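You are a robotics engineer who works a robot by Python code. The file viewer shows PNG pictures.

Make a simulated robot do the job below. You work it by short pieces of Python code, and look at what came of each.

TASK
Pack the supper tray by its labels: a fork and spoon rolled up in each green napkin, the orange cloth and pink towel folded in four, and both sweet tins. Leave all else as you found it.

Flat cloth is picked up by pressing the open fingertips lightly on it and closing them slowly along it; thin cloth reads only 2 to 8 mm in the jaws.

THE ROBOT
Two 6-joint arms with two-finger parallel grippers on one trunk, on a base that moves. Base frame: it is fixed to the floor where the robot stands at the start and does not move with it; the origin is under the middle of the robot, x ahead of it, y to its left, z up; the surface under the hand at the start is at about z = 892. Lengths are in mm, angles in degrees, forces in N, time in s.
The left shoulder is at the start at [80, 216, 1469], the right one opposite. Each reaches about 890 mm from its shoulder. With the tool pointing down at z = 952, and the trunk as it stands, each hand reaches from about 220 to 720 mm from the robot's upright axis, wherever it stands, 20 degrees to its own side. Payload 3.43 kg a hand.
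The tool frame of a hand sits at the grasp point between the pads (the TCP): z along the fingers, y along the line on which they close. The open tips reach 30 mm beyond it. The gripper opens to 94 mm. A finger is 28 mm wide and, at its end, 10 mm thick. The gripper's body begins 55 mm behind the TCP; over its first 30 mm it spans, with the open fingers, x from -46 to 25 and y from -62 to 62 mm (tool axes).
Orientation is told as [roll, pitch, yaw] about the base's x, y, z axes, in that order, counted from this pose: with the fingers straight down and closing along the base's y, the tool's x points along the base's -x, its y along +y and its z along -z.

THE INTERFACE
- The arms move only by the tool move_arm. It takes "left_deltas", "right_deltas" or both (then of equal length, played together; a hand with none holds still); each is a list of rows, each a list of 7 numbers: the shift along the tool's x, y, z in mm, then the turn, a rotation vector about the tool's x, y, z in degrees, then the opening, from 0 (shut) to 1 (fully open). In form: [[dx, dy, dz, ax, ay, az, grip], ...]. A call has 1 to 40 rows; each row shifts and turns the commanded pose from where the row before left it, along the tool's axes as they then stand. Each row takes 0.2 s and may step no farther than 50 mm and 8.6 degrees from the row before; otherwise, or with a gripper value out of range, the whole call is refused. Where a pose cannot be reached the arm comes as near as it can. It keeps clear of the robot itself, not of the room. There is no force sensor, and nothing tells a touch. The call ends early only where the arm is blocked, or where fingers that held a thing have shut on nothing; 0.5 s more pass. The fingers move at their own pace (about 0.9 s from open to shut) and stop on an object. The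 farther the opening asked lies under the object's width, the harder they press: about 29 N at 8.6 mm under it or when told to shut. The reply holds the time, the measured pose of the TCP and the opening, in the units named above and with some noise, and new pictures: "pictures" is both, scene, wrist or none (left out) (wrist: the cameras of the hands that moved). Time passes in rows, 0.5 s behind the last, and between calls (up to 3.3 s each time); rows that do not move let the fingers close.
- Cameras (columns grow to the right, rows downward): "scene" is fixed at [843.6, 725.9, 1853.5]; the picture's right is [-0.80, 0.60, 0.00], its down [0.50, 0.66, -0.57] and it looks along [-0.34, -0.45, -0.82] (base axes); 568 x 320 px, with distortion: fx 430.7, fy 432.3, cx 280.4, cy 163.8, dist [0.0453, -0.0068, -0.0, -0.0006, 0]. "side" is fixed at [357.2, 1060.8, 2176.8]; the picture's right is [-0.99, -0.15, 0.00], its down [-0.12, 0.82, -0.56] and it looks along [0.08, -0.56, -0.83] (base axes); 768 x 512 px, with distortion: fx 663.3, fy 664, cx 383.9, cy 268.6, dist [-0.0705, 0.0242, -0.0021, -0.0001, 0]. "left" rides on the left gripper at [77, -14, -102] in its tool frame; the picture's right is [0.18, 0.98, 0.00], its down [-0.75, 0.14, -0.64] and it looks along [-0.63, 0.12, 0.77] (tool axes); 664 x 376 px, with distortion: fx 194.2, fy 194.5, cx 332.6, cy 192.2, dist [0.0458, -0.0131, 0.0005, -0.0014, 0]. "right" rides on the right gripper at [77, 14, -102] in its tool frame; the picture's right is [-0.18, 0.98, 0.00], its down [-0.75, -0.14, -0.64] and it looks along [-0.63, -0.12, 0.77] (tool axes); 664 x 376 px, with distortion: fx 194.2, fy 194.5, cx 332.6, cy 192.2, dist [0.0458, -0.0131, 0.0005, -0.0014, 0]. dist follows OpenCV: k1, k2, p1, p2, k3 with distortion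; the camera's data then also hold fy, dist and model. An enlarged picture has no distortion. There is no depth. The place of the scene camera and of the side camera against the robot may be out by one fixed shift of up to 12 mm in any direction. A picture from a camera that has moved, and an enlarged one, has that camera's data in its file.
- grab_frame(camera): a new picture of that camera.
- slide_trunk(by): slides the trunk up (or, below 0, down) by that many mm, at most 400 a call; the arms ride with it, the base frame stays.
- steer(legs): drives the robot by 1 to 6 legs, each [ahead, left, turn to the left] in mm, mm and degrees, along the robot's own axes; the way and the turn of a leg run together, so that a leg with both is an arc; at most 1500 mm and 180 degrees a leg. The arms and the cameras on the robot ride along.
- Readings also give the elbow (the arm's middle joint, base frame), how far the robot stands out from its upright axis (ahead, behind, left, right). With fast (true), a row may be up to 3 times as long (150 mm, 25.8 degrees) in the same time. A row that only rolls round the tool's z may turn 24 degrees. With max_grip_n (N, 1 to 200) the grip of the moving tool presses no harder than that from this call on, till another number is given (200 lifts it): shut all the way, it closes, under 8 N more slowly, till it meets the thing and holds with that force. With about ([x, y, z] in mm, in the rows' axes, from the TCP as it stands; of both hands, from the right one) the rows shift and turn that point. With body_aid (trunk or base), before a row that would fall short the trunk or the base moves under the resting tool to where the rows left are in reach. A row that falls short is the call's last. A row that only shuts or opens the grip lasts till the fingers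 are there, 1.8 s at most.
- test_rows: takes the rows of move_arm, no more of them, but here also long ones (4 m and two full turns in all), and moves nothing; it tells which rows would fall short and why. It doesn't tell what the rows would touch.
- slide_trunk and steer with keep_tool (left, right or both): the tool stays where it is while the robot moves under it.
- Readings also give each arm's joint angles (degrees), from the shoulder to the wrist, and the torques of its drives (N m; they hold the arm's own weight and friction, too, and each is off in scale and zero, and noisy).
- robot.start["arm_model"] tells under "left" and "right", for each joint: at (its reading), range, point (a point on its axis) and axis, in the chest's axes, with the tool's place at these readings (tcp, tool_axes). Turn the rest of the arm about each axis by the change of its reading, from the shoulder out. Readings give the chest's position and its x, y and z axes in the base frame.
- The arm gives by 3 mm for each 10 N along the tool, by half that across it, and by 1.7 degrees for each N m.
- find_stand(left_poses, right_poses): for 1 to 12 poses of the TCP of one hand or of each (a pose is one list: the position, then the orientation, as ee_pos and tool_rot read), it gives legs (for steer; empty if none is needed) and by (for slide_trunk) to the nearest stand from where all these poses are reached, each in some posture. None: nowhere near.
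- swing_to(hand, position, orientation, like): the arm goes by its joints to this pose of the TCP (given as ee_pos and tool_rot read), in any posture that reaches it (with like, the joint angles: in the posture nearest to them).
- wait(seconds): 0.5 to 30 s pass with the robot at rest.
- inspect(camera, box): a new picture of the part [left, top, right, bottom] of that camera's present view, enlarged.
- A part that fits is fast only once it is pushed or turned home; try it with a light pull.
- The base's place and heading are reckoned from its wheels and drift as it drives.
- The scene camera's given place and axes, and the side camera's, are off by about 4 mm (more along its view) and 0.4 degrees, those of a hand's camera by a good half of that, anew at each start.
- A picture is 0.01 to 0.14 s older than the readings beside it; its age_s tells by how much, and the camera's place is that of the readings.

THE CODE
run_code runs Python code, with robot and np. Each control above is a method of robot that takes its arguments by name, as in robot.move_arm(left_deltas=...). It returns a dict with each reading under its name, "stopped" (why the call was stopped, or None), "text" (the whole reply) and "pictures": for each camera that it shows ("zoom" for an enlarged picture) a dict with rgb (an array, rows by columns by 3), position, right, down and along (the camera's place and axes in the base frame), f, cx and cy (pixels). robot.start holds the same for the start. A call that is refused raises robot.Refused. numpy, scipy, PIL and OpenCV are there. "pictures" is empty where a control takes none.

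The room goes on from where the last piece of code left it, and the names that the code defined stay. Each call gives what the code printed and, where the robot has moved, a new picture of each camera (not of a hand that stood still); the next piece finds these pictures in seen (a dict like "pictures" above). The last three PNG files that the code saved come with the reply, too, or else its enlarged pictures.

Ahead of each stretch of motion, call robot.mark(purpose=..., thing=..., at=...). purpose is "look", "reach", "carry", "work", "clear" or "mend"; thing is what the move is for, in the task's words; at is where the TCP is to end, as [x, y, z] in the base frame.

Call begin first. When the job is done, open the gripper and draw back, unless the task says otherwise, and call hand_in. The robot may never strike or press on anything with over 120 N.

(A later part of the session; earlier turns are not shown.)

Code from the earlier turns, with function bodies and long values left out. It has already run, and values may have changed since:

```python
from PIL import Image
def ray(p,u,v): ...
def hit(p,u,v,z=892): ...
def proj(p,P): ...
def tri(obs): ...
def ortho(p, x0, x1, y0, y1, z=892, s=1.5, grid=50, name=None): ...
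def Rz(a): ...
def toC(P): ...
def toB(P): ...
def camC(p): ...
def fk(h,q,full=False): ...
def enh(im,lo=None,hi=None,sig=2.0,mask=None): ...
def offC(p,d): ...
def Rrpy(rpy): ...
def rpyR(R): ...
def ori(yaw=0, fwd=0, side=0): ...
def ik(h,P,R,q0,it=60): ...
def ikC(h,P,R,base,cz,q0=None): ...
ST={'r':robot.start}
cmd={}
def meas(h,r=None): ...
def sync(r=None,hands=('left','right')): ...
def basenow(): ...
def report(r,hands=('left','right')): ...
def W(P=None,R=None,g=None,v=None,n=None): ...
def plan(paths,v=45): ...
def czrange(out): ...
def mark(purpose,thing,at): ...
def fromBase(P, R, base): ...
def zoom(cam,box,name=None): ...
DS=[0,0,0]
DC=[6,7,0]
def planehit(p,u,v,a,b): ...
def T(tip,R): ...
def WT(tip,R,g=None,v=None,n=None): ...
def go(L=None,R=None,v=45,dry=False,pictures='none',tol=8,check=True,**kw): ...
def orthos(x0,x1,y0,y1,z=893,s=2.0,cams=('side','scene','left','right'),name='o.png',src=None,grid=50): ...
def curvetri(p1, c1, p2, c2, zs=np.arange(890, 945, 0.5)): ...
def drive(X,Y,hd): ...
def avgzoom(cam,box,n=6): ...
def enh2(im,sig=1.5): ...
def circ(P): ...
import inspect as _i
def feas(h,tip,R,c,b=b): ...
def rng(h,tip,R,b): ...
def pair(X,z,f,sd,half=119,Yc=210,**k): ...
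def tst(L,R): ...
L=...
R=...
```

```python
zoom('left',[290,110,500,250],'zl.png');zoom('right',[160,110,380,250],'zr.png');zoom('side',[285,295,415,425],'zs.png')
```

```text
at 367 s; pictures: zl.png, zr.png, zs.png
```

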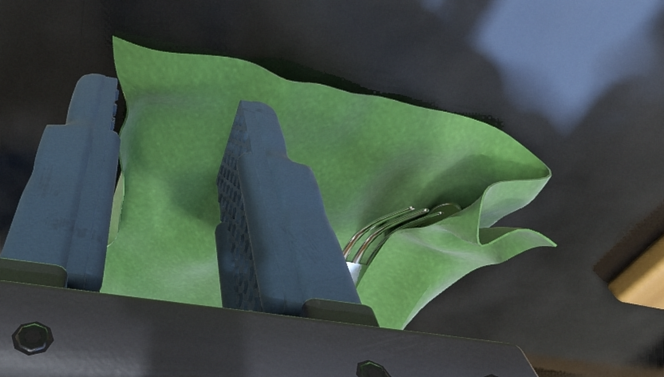

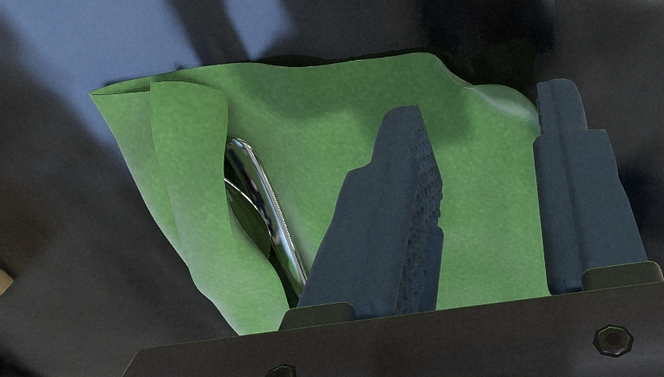

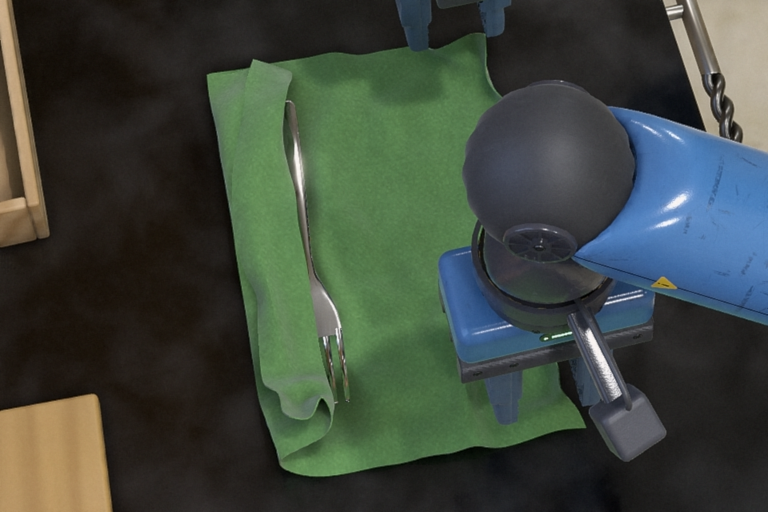

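```python
zl=zoom('left',[410,140,500,225],'zl.png');zs=zoom('side',[305,380,355,425],'zs.png');zc=zoom('scene',[310,255,370,300],'zc.png')
pl=camC(zl);ps=offC(zs,DS);pc=offC(zc,DC)
```

```text
at 367 s; pictures: zl.png, zs.png, zc.png
```

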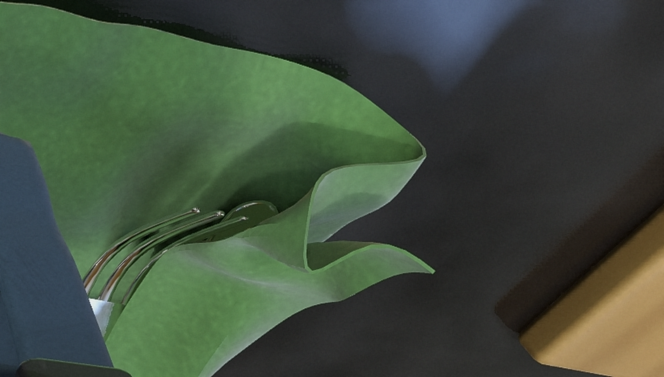

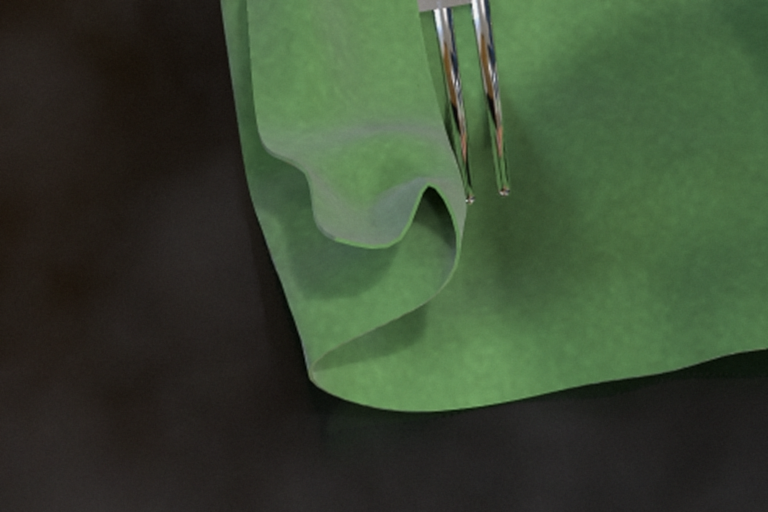

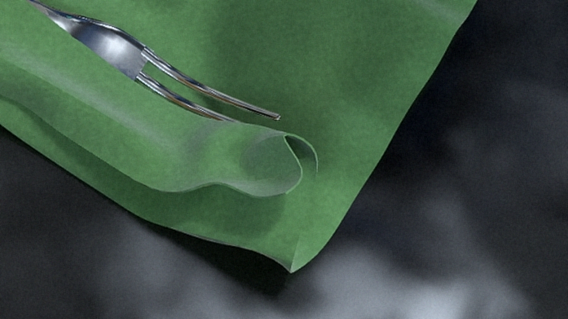

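```python
print('corner',tri([(pl,434,272),(ps,333,238),(pc,285,195)]),tri([(pl,434,272),(ps,333,238)]))
print('crease',tri([(pl,308,269),(ps,429,186),(pc,286,137)]),tri([(pl,308,269),(ps,429,186)]))
print('fold',tri([(pl,425,152),(ps,312,374),(pc,291,272)]))
print('tine',tri([(pl,196,211),(ps,505,192),(pc,279,118)]))
print('hem',tri([(pl,300,309),(ps,262,145),(pc,170,192)]))
print('bulge',tri([(pl,320,176),(ps,446,284),(pc,316,160)]))
zr=zoom('right',[170,120,260,200],'zr.png');zs2=zoom('side',[298,300,343,345],'zs.png');zc2=zoom('scene',[243,218,293,258],'zc.png')
```

```text
corner (array([720.7, 310.9, 938.9]), [0.1, 0.8, 0.7]) (array([720.2, 311.1, 939.6]), [0.3, 0.3])
crease (array([701.9, 302.4, 932.6]), [0.2, 0.6, 0.8]) (array([701.6, 302.2, 932.9]), [0.2, 0.2])
fold (array([729.6, 321.7, 908.7]), [0.7, 1.4, 1.2])
tine (array([688.4, 296.4, 909.4]), [0.1, 0.7, 0.7])
hem (array([728.3, 276.9, 911.8]), [2.9, 1.3, 1.8])
bulge (array([701.1, 315.4, 920.4]), [1.8, 0.8, 2.4])
at 367 s; pictures: zr.png, zs.png, zc.png
```

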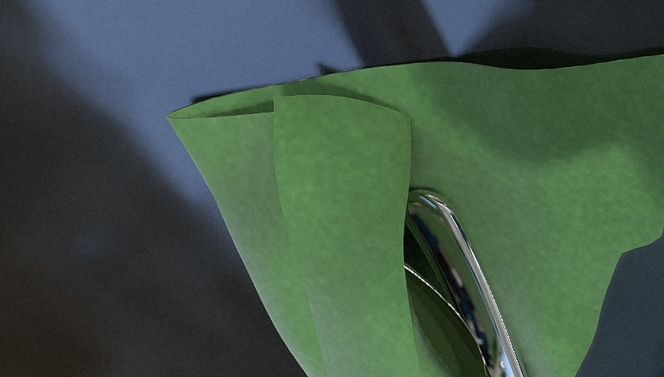

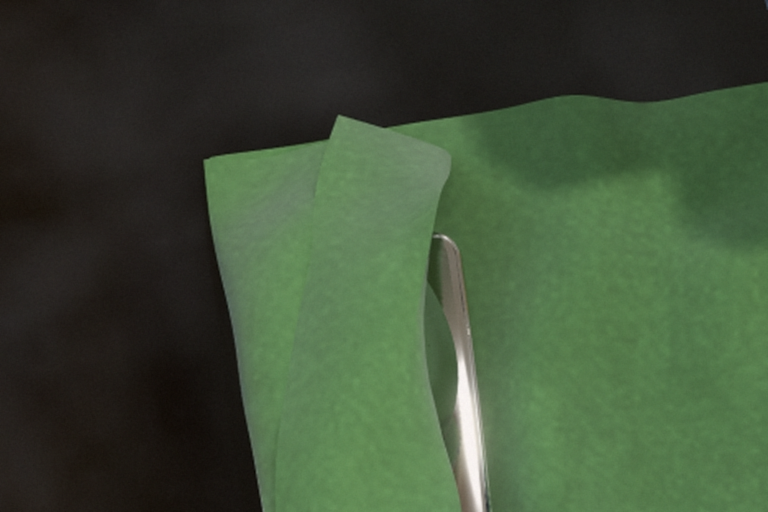

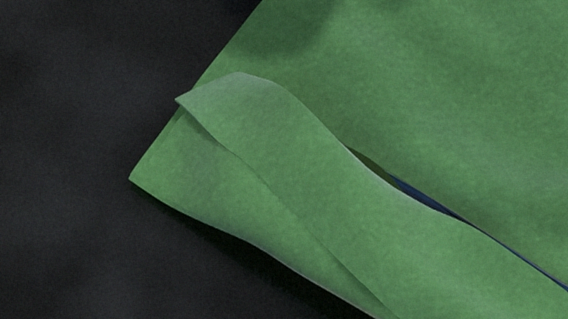

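```python
print('right corner',tri([(camC(zr),274,96),(offC(zs2,DS),339,116),(offC(zc2,DC),176,99)]))
print('right apex',tri([(camC(zr),411,118),(offC(zs2,DS),450,155),(offC(zc2,DC),245,73)]))
zoom('left',[480,275,560,330],'zl.png');zoom('side',[180,240,240,360],'zs.png');zoom('scene',[110,250,225,320],'zc.png')
```

```text
right corner (array([698.7,  74.7, 899.2]), [1.0, 0.5, 0.7])
right apex (array([678.6,  85.9, 894.1]), [1.1, 0.9, 0.2])
at 367 s; pictures: zl.png, zs.png, zc.png
```

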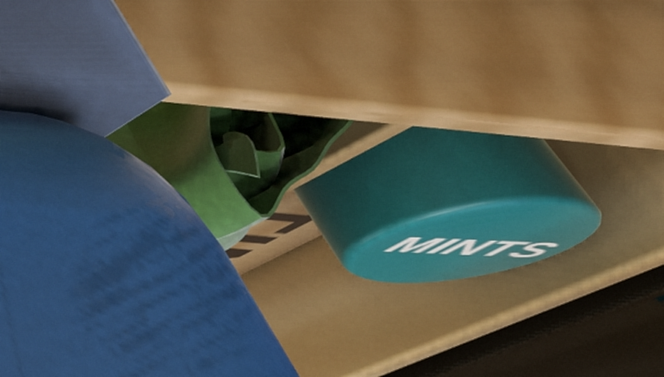

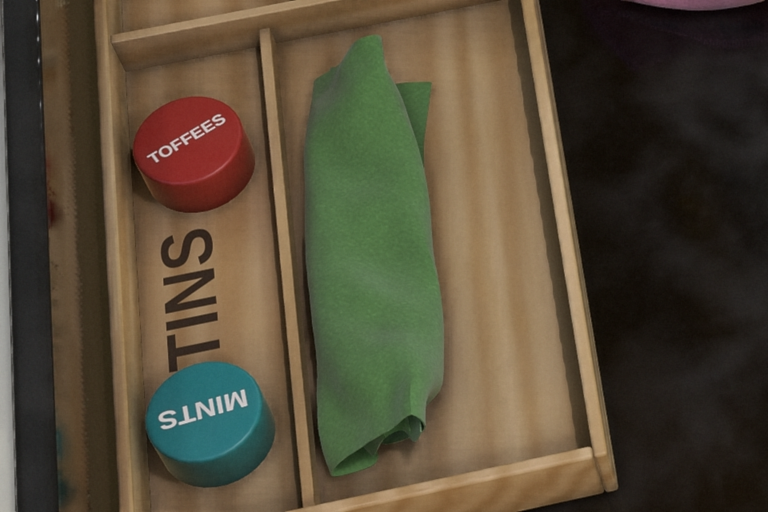

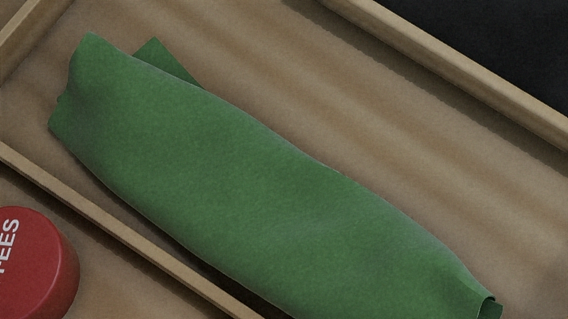

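```python
RC=ori(0,0)
mark('mend','second green napkin',T((726,304,925),RC))
L=[WT((660,316,965),ori(-45,10),28),WT((724,304,958),RC,26),WT((726,304,926),RC,26,v=14)]
print(tst(L,None))
go(L)
zoom('left',[270,100,410,210],'zl.png');zoom('side',[295,370,365,430],'zs.png')
```

```text
every row is in reach
t 370.3 stopped: None | base [-71.2 276.1  -6. ] cz 1438.3
  left [-558.8  552.9 -957.1] err [-1284.8   248.9 -1913.1] rot err [ -34.6 -176.6    0.6] gap 26.4 q [-10.9, 20.0, 0.0, 86.0, -0.4, -106.1, 17.0] tq [0.01, 12.4, -1.02, 5.61, 0.1, -0.03, -0.17]
time_s: 370.3
left_ee_pos: [558.8, 552.9, 957.1]
left_tool_rot: [0.4, 0.0, 22.2]
left_finger_gap: 26.4
left_joint angles: [-10.9, 20.0, 0.0, 86.0, -0.4, -106.1, 17.0]
left_joint torques: [0.01, 12.4, -1.02, 5.61, 0.1, -0.03, -0.17]
left_elbow: [245.0, 524.0, 1111.0]
right_ee_pos: [505.4, 310.2, 963.4]
right_tool_rot: [0.0, 0.1, 111.8]
right_finger_gap: 31.7
right_joint angles: [-19.8, 4.0, 0.0, 108.8, -0.1, -112.9, -76.1]
right_joint torques: [0.29, 9.95, -0.23, 6.66, -0.05, -0.04, 0.01]
right_elbow: [256.0, 131.0, 1080.0]
left joints allow a turn about the tool's z of: [180.0, -150.0]
trunk travel left (down, up): [-771.0, 69.0]
robot x, y, heading: [71.2, 276.1, 16.0]
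stands out: [590.0, 410.0, 360.0, 350.0]
chest position: [69.6, 280.2, 1438.3]
chest axes: [[0.9614, 0.2751, -0.0003], [-0.2751, 0.9614, 0.0], [0.0003, 0.0001, 1.0]]
Traceback (most recent call last):
  File "code138", line 5, in <module>
    go(L)
    ~~^^^
  File "code19", line 25, in go
    report(r,list(rows));print(r['text']);sync(r,list(rows));raise RuntimeError('stopped or short')
                                                             ^^^^^^^^^^^^^^^^^^^^^^^^^^^^^^^^^^^^^^
RuntimeError: stopped or short
at 370 s; pictures: scene, left, side
```

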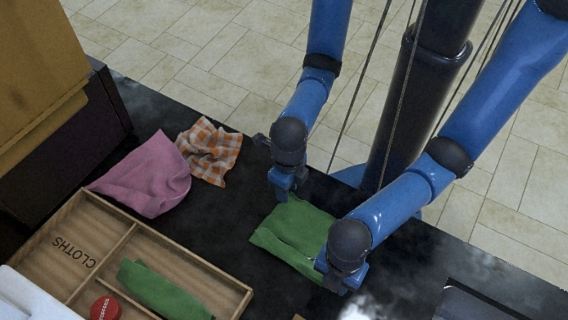

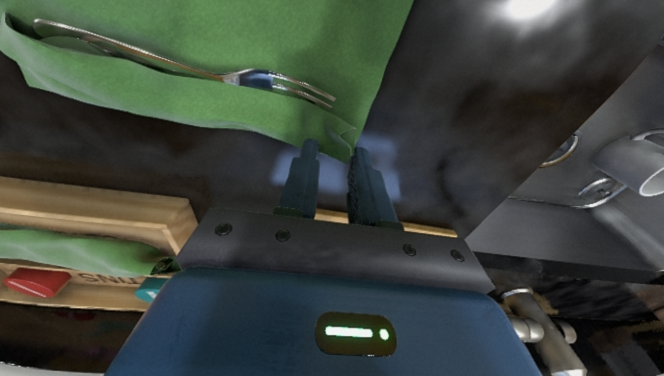

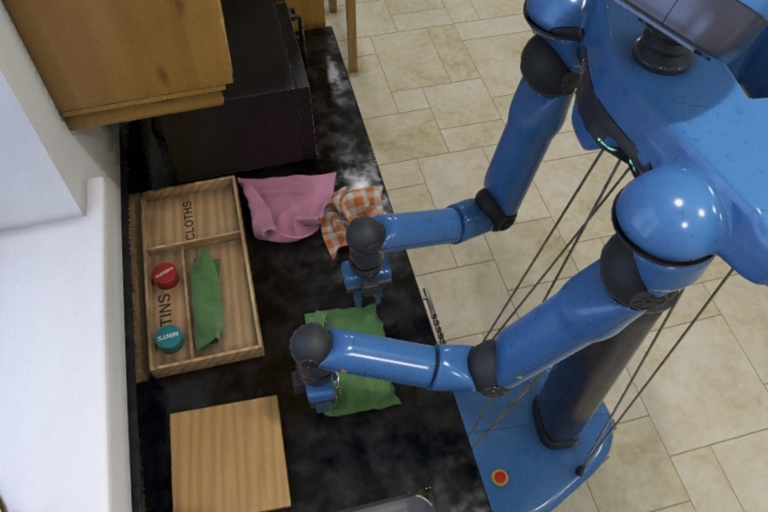

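```python
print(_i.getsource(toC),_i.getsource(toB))
RC=Rz(22)
sync(ST['r'],['left']);cmd['left'][2]=26/94;report(ST['r'])
RK=ori(0,0)
mark('mend','second green napkin',T((726,304,925),RK))
zoom('left',[280,100,400,190],'zl.png');zoom('side',[295,370,365,430],'zs.png')
```

```text
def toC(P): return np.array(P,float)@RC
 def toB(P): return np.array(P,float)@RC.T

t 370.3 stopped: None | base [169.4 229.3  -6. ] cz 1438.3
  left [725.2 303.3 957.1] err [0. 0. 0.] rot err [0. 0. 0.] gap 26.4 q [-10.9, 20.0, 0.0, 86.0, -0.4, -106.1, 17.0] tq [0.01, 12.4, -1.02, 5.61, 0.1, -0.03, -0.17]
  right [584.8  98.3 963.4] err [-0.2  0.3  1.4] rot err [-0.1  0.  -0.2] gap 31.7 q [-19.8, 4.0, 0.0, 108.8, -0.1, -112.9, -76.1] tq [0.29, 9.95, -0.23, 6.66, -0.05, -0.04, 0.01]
at 370 s; pictures: zl.png, zs.png
```

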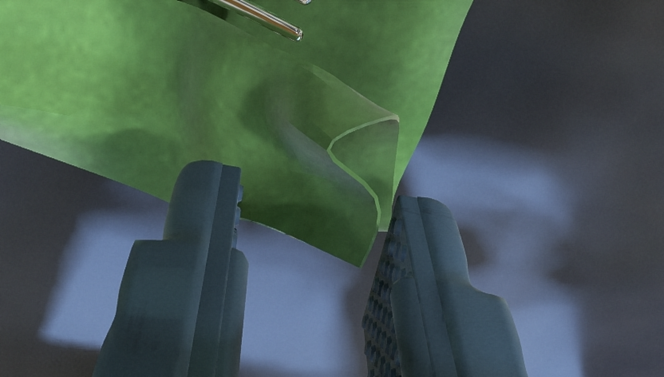

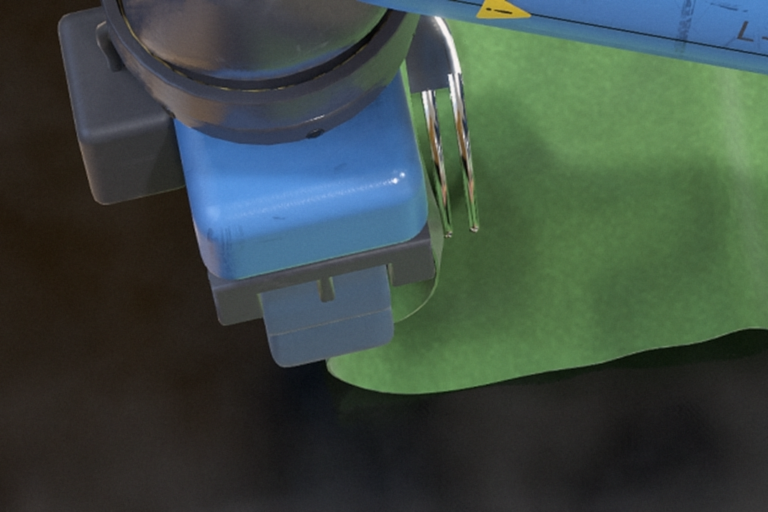

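```python
go([WT((724,305,924),RK,26,n=1),W(g=0,n=1)],max_grip_n=15)
go([WT((712,307,934),ori(0,10),v=12),WT((692,309,934),ori(0,25),v=14),WT((676,310,920),ori(0,40),v=12)])
orthos(620,760,50,360,905,3.6,cams=('side','scene'),grid=20,name='o5.png')
zoom('left',[0,0,420,230],'zl.png');zoom('right',[160,110,380,250],'zr.png')
```

```text
t 372.2 stopped: None | base [169.4 229.3  -6. ] cz 1438.3
  left [724.  305.1 954.4] err [0.  0.1 0.4] rot err [-0.3  0.2 -0.2] gap 1.6 q [-10.4, 19.6, 0.0, 86.0, 0.4, -105.8, 16.3] tq [-0.39, 13.62, -1.03, 6.16, 0.14, -0.12, -0.08]
t 374.2 stopped: None | base [169.4 229.3  -6. ] cz 1438.3
  left [656.5 310.2 942.9] err [-0.2  0.2 -0.1] rot err [-0.3 -0.1 -0.2] gap 1.8 q [-20.9, -11.4, 0.0, 112.4, -18.3, -65.1, 29.1] tq [0.06, 5.19, -1.18, 6.9, -0.14, 0.5, -0.08]
at 374 s; pictures: scene, left, side, zl.png, zr.png
```

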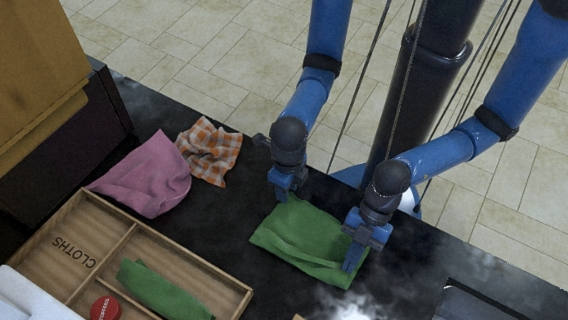

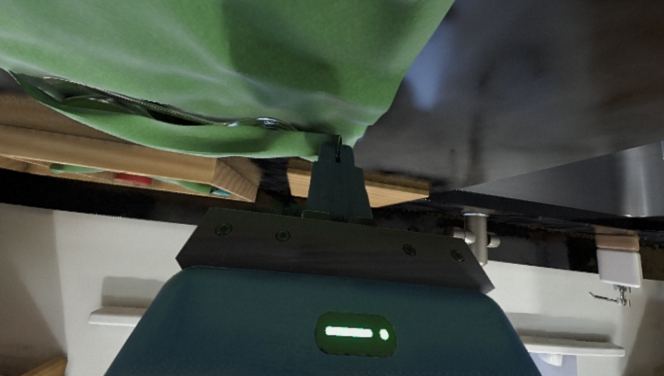

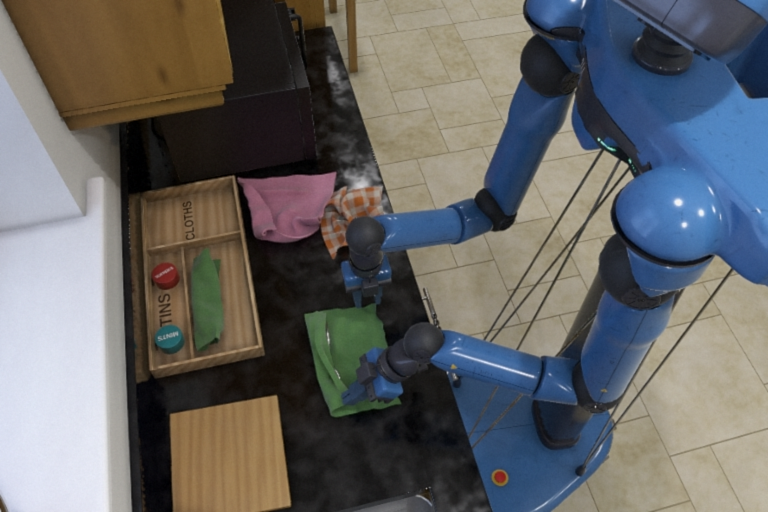

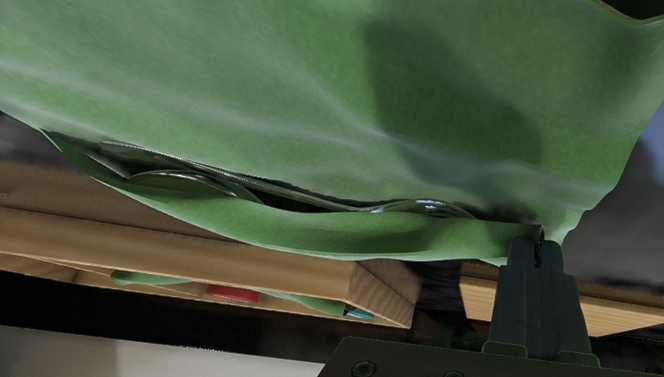

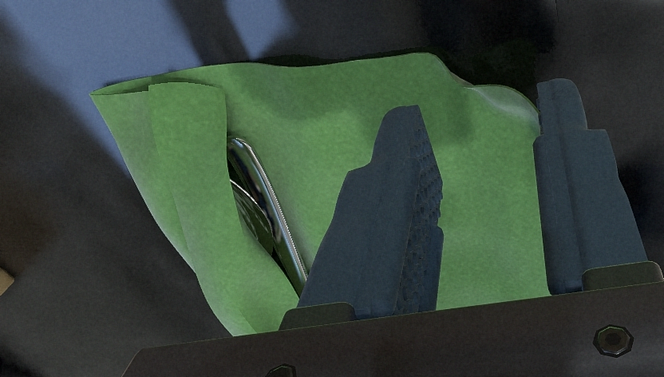

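View /workdir/runs/start0/o5.png

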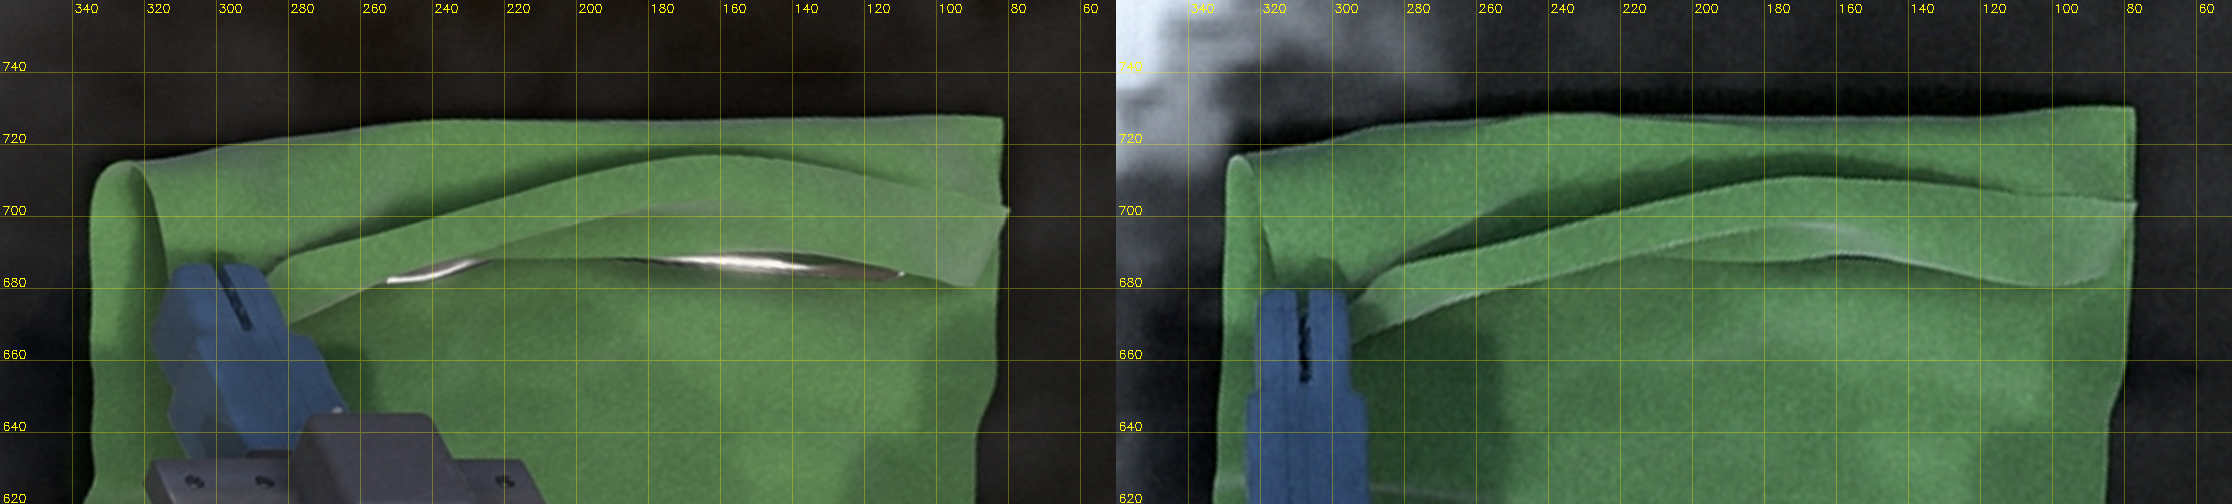

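```python
RB9=ori(90,0)
R=[WT((680,125,952),ori(90,6),20),WT((748,152,940),RB9,16),WT((750,152,915),RB9,16,v=14),WT((700,150,914),RB9,16,v=14),WT((655,146,912),RB9,16,v=16),WT((625,130,926),RB9,26,v=20),WT((582,101,930),RB9,34,v=25)]
print(tst(None,R))
go(R=R)
orthos(620,760,50,360,905,3.6,cams=('side','scene'),grid=20,name='o6.png')
zoom('left',[0,0,420,230],'zl.png');zoom('right',[160,110,380,250],'zr.png')
```

```text
every row is in reach
t 378.6 stopped: None | base [169.4 229.2  -6. ] cz 1438.3
  right [581.7 101.5 961.9] err [-0.3  0.5  1.9] rot err [-0.1 -0.4 -0.2] gap 34.2 q [-20.4, 3.5, 0.0, 109.1, -0.2, -112.3, -75.5] tq [0.09, 10.51, -0.17, 6.51, -0.13, -0.13, 0.02]
at 379 s; pictures: scene, right, side, zl.png, zr.png
```

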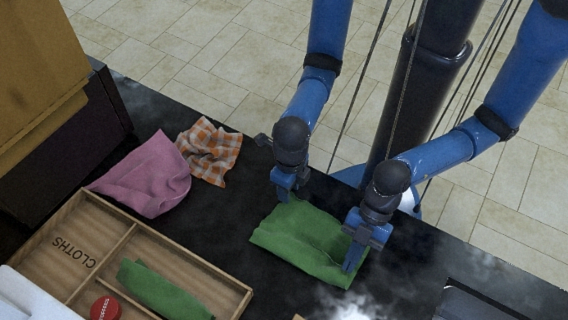

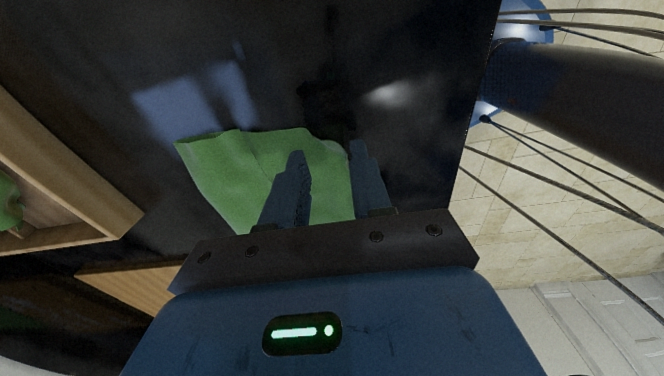

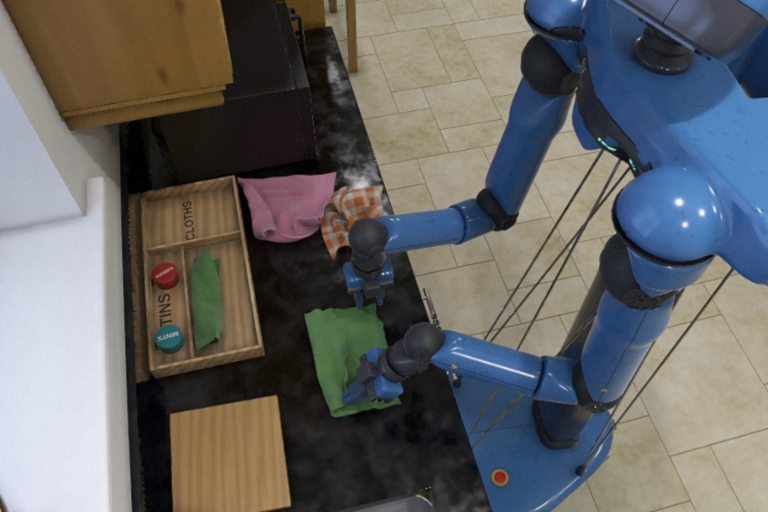

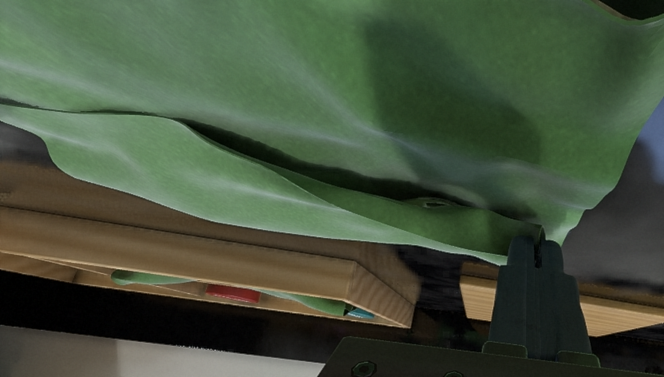

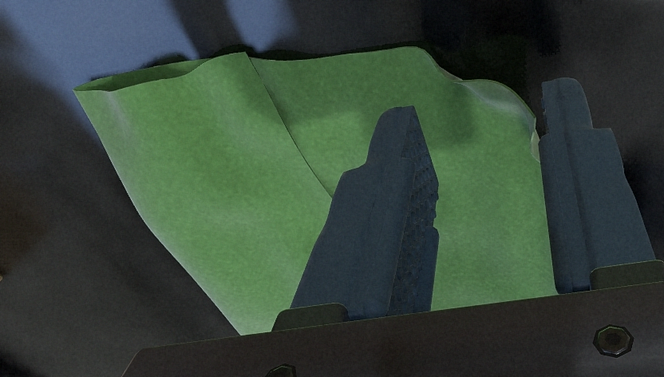

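View /workdir/runs/start0/o6.png

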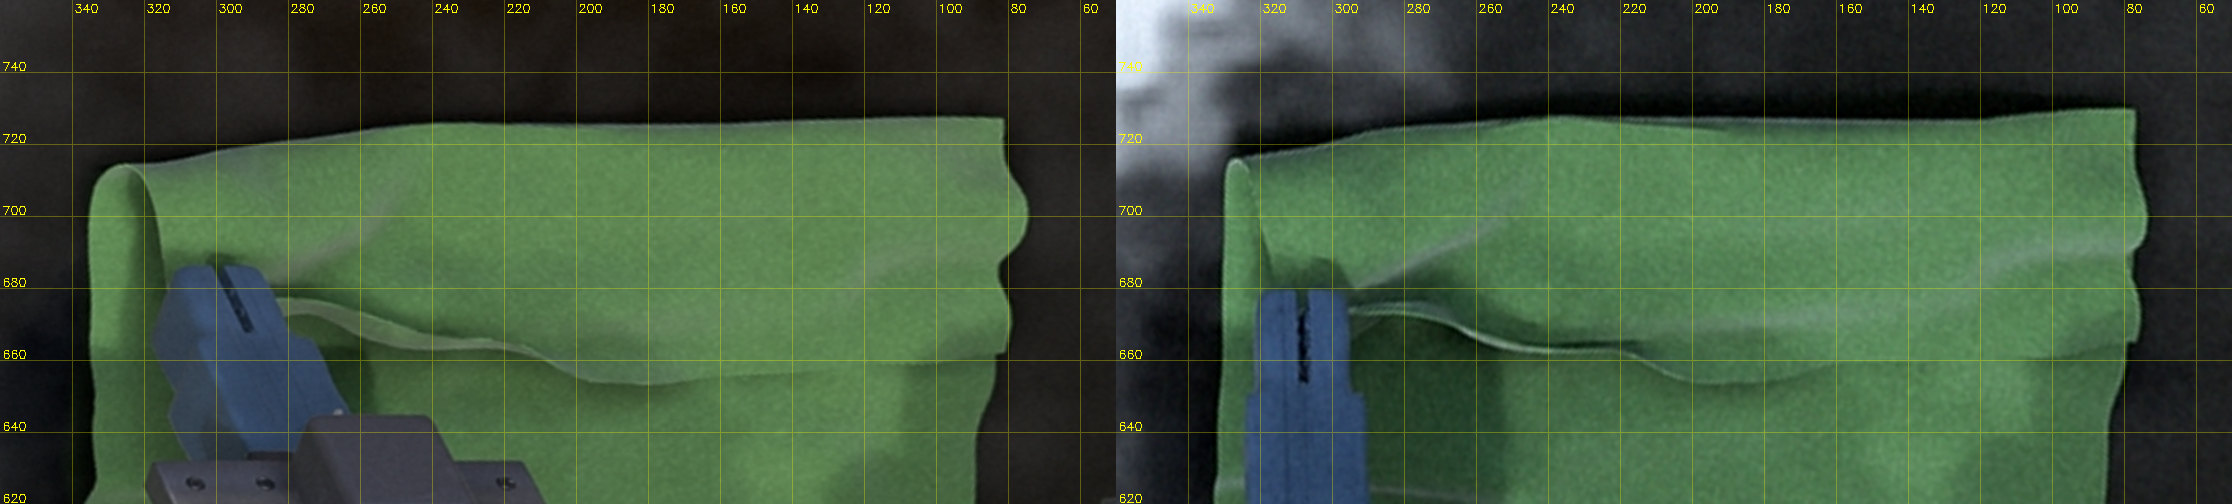

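```python
zoom('left',[220,100,345,170],'zl.png');zoom('side',[300,345,380,420],'zs.png')
```

```text
at 379 s; pictures: zl.png, zs.png
```

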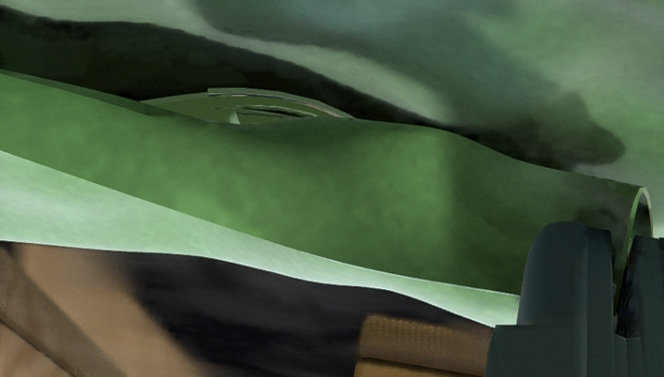

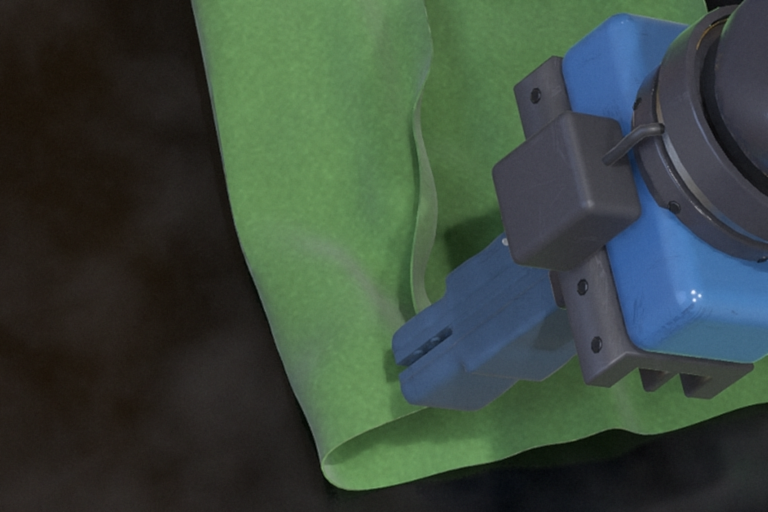

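```python
mark('reach','second green napkin',T((590,325,892),ori(-90)))
L=[WT((670,312,916),ori(0,42),v=8),WT((666,316,918),ori(0,42),16,n=2),WT((650,320,936),ori(-5,36),22,v=14),WT((612,324,948),ori(-50,16),32),WT((590,325,928),ori(-90,0),34)]
print(tst(L,None));go(L)
orthos(530,760,50,360,898,3.4,cams=('side','scene','left','right'),grid=20,name='o7.png')
zoom('left',[290,110,500,250],'zl.png');zoom('right',[260,110,420,230],'zr.png')
```

```text
every row is in reach
t 383.2 stopped: None | base [169.4 229.3  -6. ] cz 1438.3
  left [589.7 325.2 958.3] err [-0.3  0.2  0.3] rot err [-0.5  0.1 -0. ] gap 32.3 q [-13.5, -1.0, 0.0, 113.7, 0.6, -112.6, -70.3] tq [0.48, 7.5, -0.93, 6.11, 0.12, -0.15, -0.02]
at 383 s; pictures: scene, left, side, zl.png, zr.png
```

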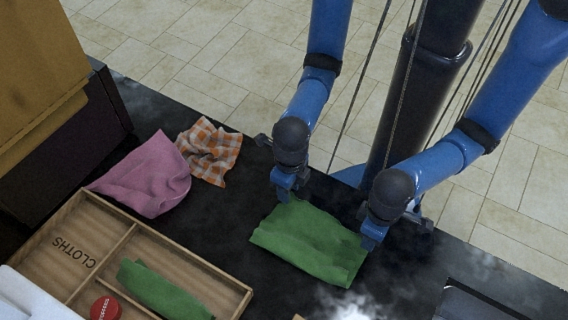

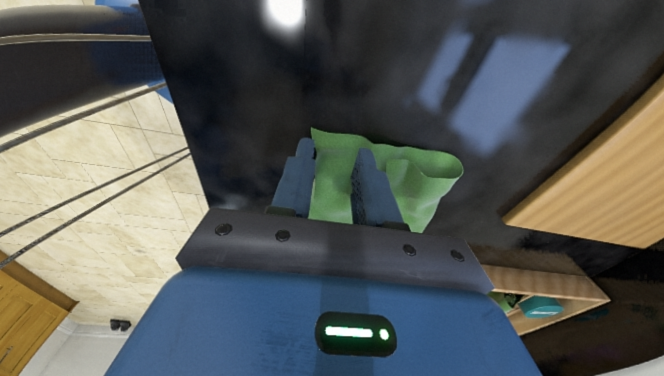

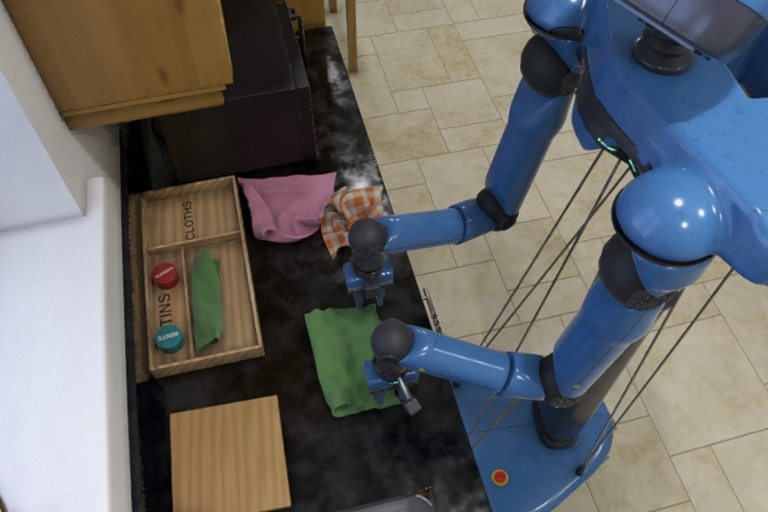

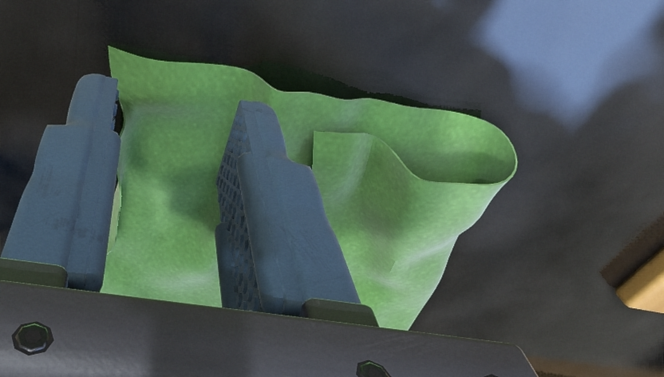

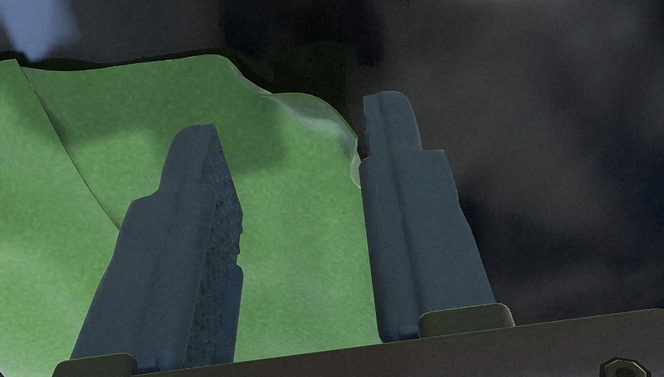

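View /workdir/runs/start0/o7.png

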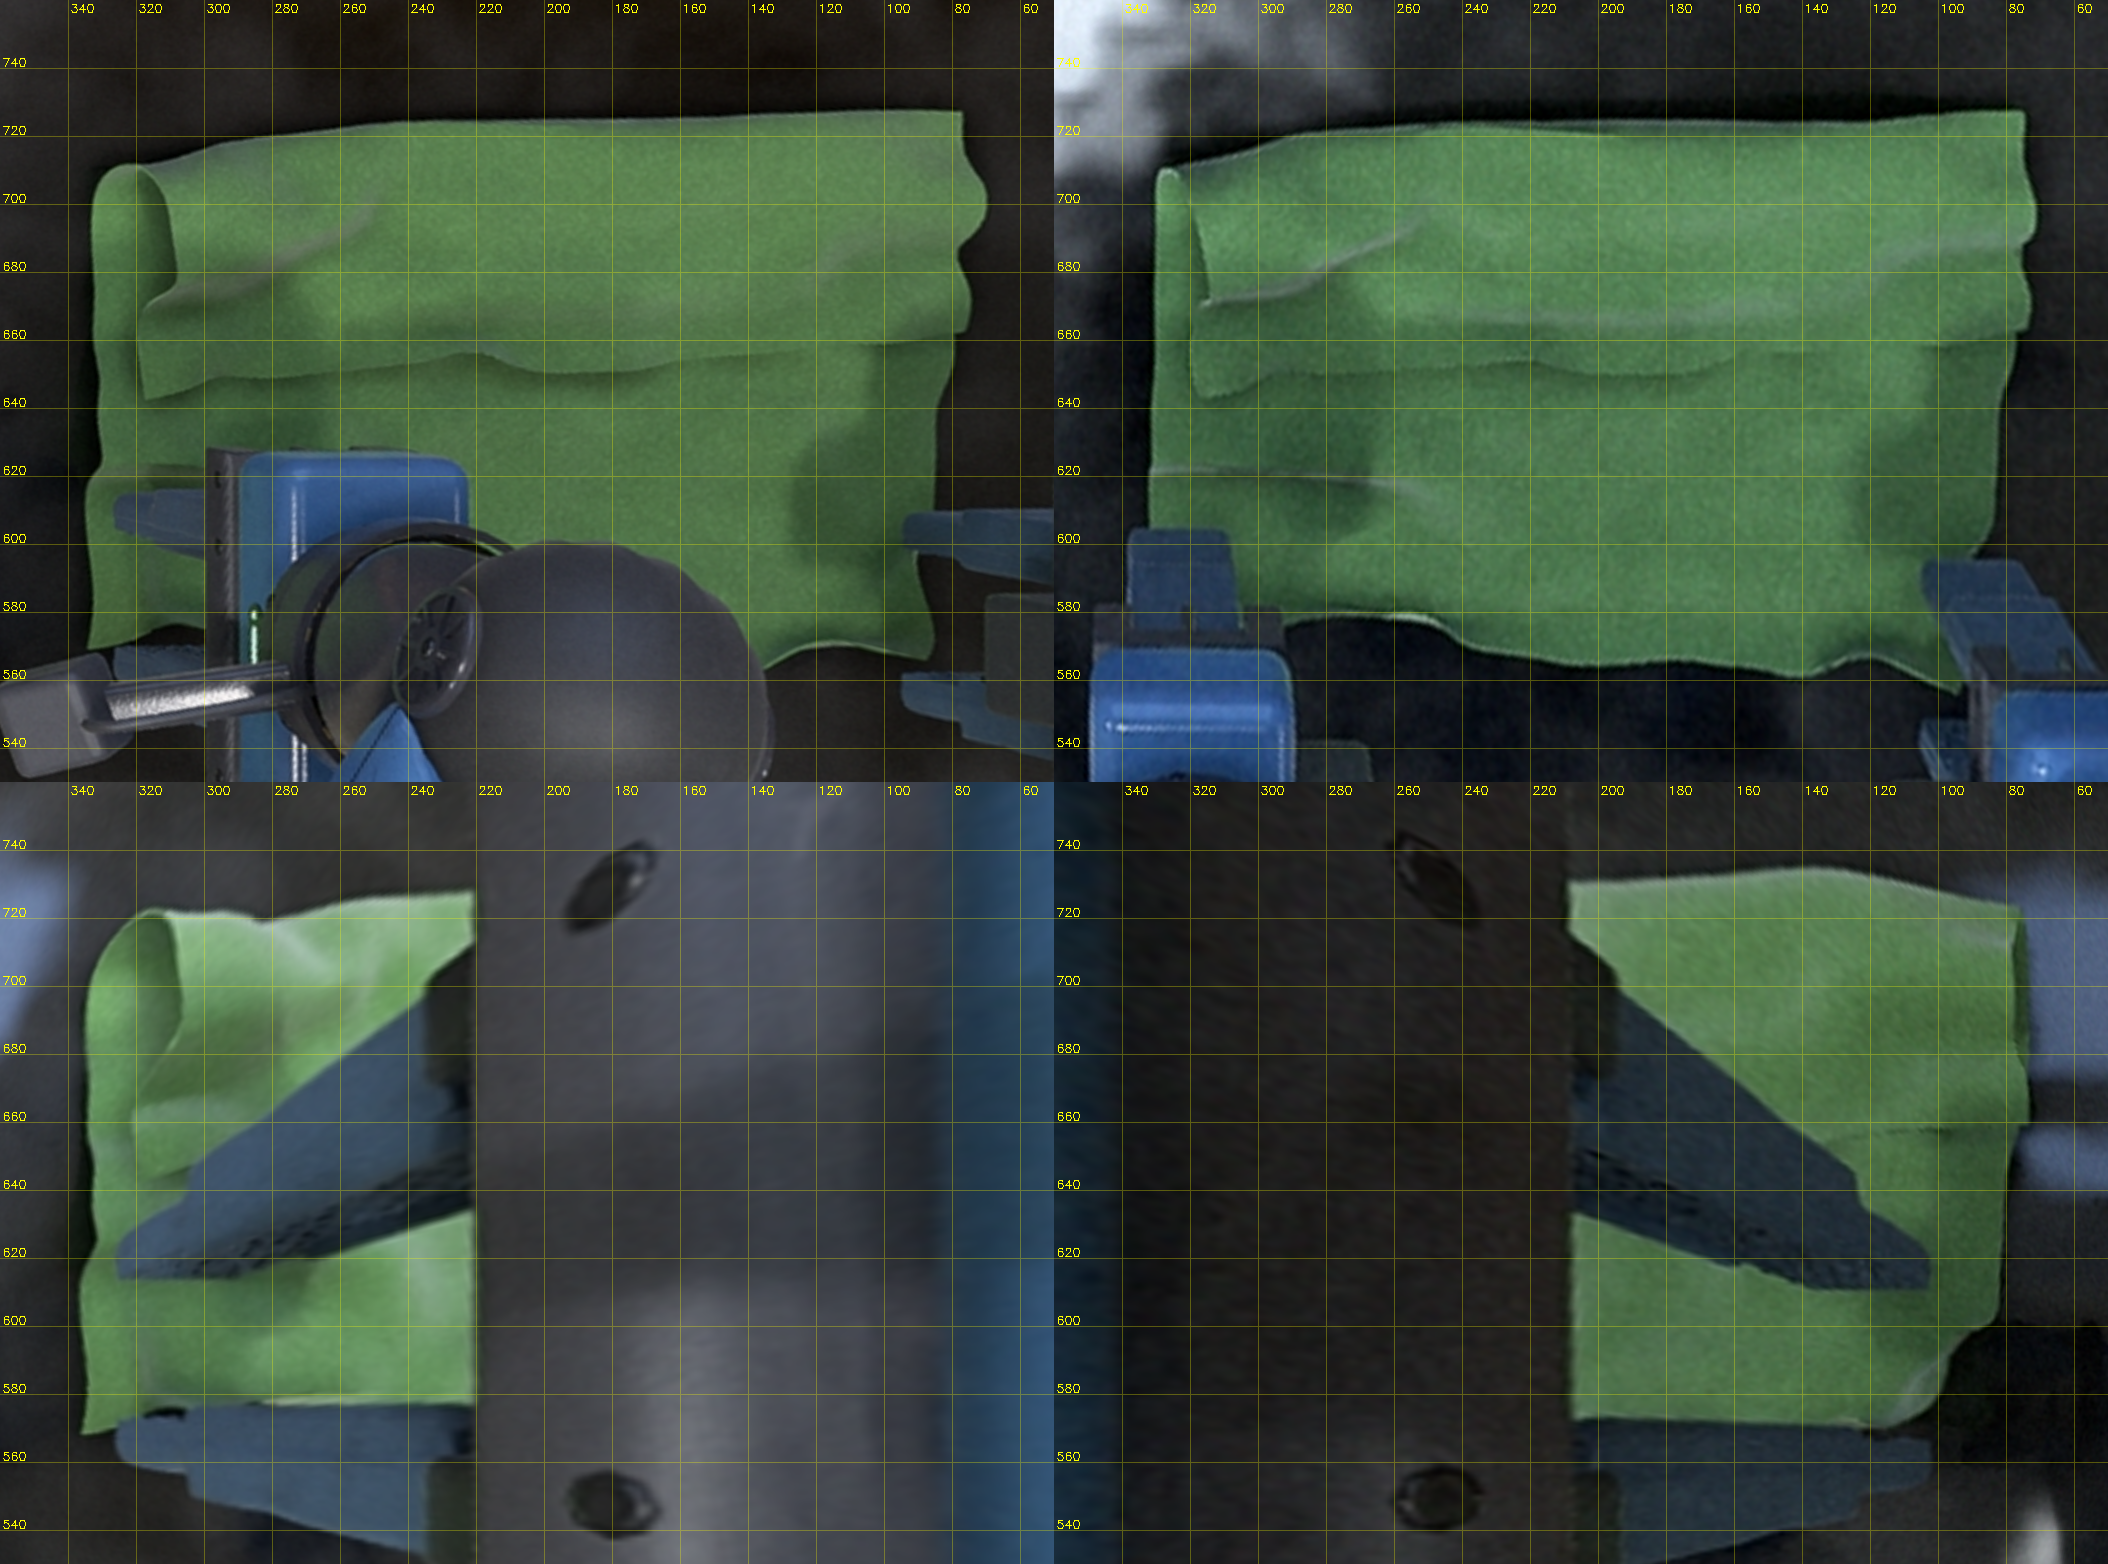

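```python
R9=ori(90);L9=ori(-90)
go([WT((590,323,905),L9,32,v=14),WT((590,322,891.6),L9,32,v=8)],[WT((576,104,918),R9,40,v=10),WT((578,104,901),R9,38,v=8)])
zoom('right',[260,100,420,220],'zr0.png')
go([W(g=0,n=1)],[W(g=0,n=1)],max_grip_n=6)
zoom('left',[250,90,420,230],'zl.png');zoom('right',[250,90,420,230],'zr.png')
```

```text
t 384.7 stopped: None | base [169.4 229.3  -6. ] cz 1438.4
  left [589.7 322.8 923.4] err [-0.3  0.8  1.8] rot err [-0.5 -0.   0.2] gap 32.3 q [-13.8, -2.1, 0.0, 108.4, 0.5, -106.1, -69.8] tq [-0.15, 5.97, -1.3, 5.07, 0.09, -0.14, -0.12]
  right [578.  104.6 932.3] err [-0.   0.6  1.3] rot err [-0.2 -0.2 -0.2] gap 39.4 q [-21.1, 2.1, 0.0, 105.4, -0.2, -107.3, -74.8] tq [0.01, 8.73, -0.18, 7.1, -0.04, 0.03, 0.03]
t 387.6 stopped: None | base [169.4 229.3  -6. ] cz 1438.3
  left [589.6 322.  923.5] err [-0.4 -0.   1.9] rot err [-0.2 -0.1 -0.1] gap 1.4 q [-14.2, -2.1, 0.0, 108.4, 0.1, -106.2, -69.9] tq [0.07, 6.09, -1.16, 4.96, 0.07, -0.01, -0.11]
  right [577.3 104.2 932.1] err [-0.7  0.2  1.1] rot err [-0.1 -0.3 -0.2] gap 1.8 q [-21.0, 1.9, 0.0, 105.6, -0.2, -107.2, -74.9] tq [0.36, 9.2, -0.28, 6.85, -0.03, -0.07, 0.01]
at 388 s; pictures: scene, right, left, side, zr0.png, zl.png, zr.png
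```

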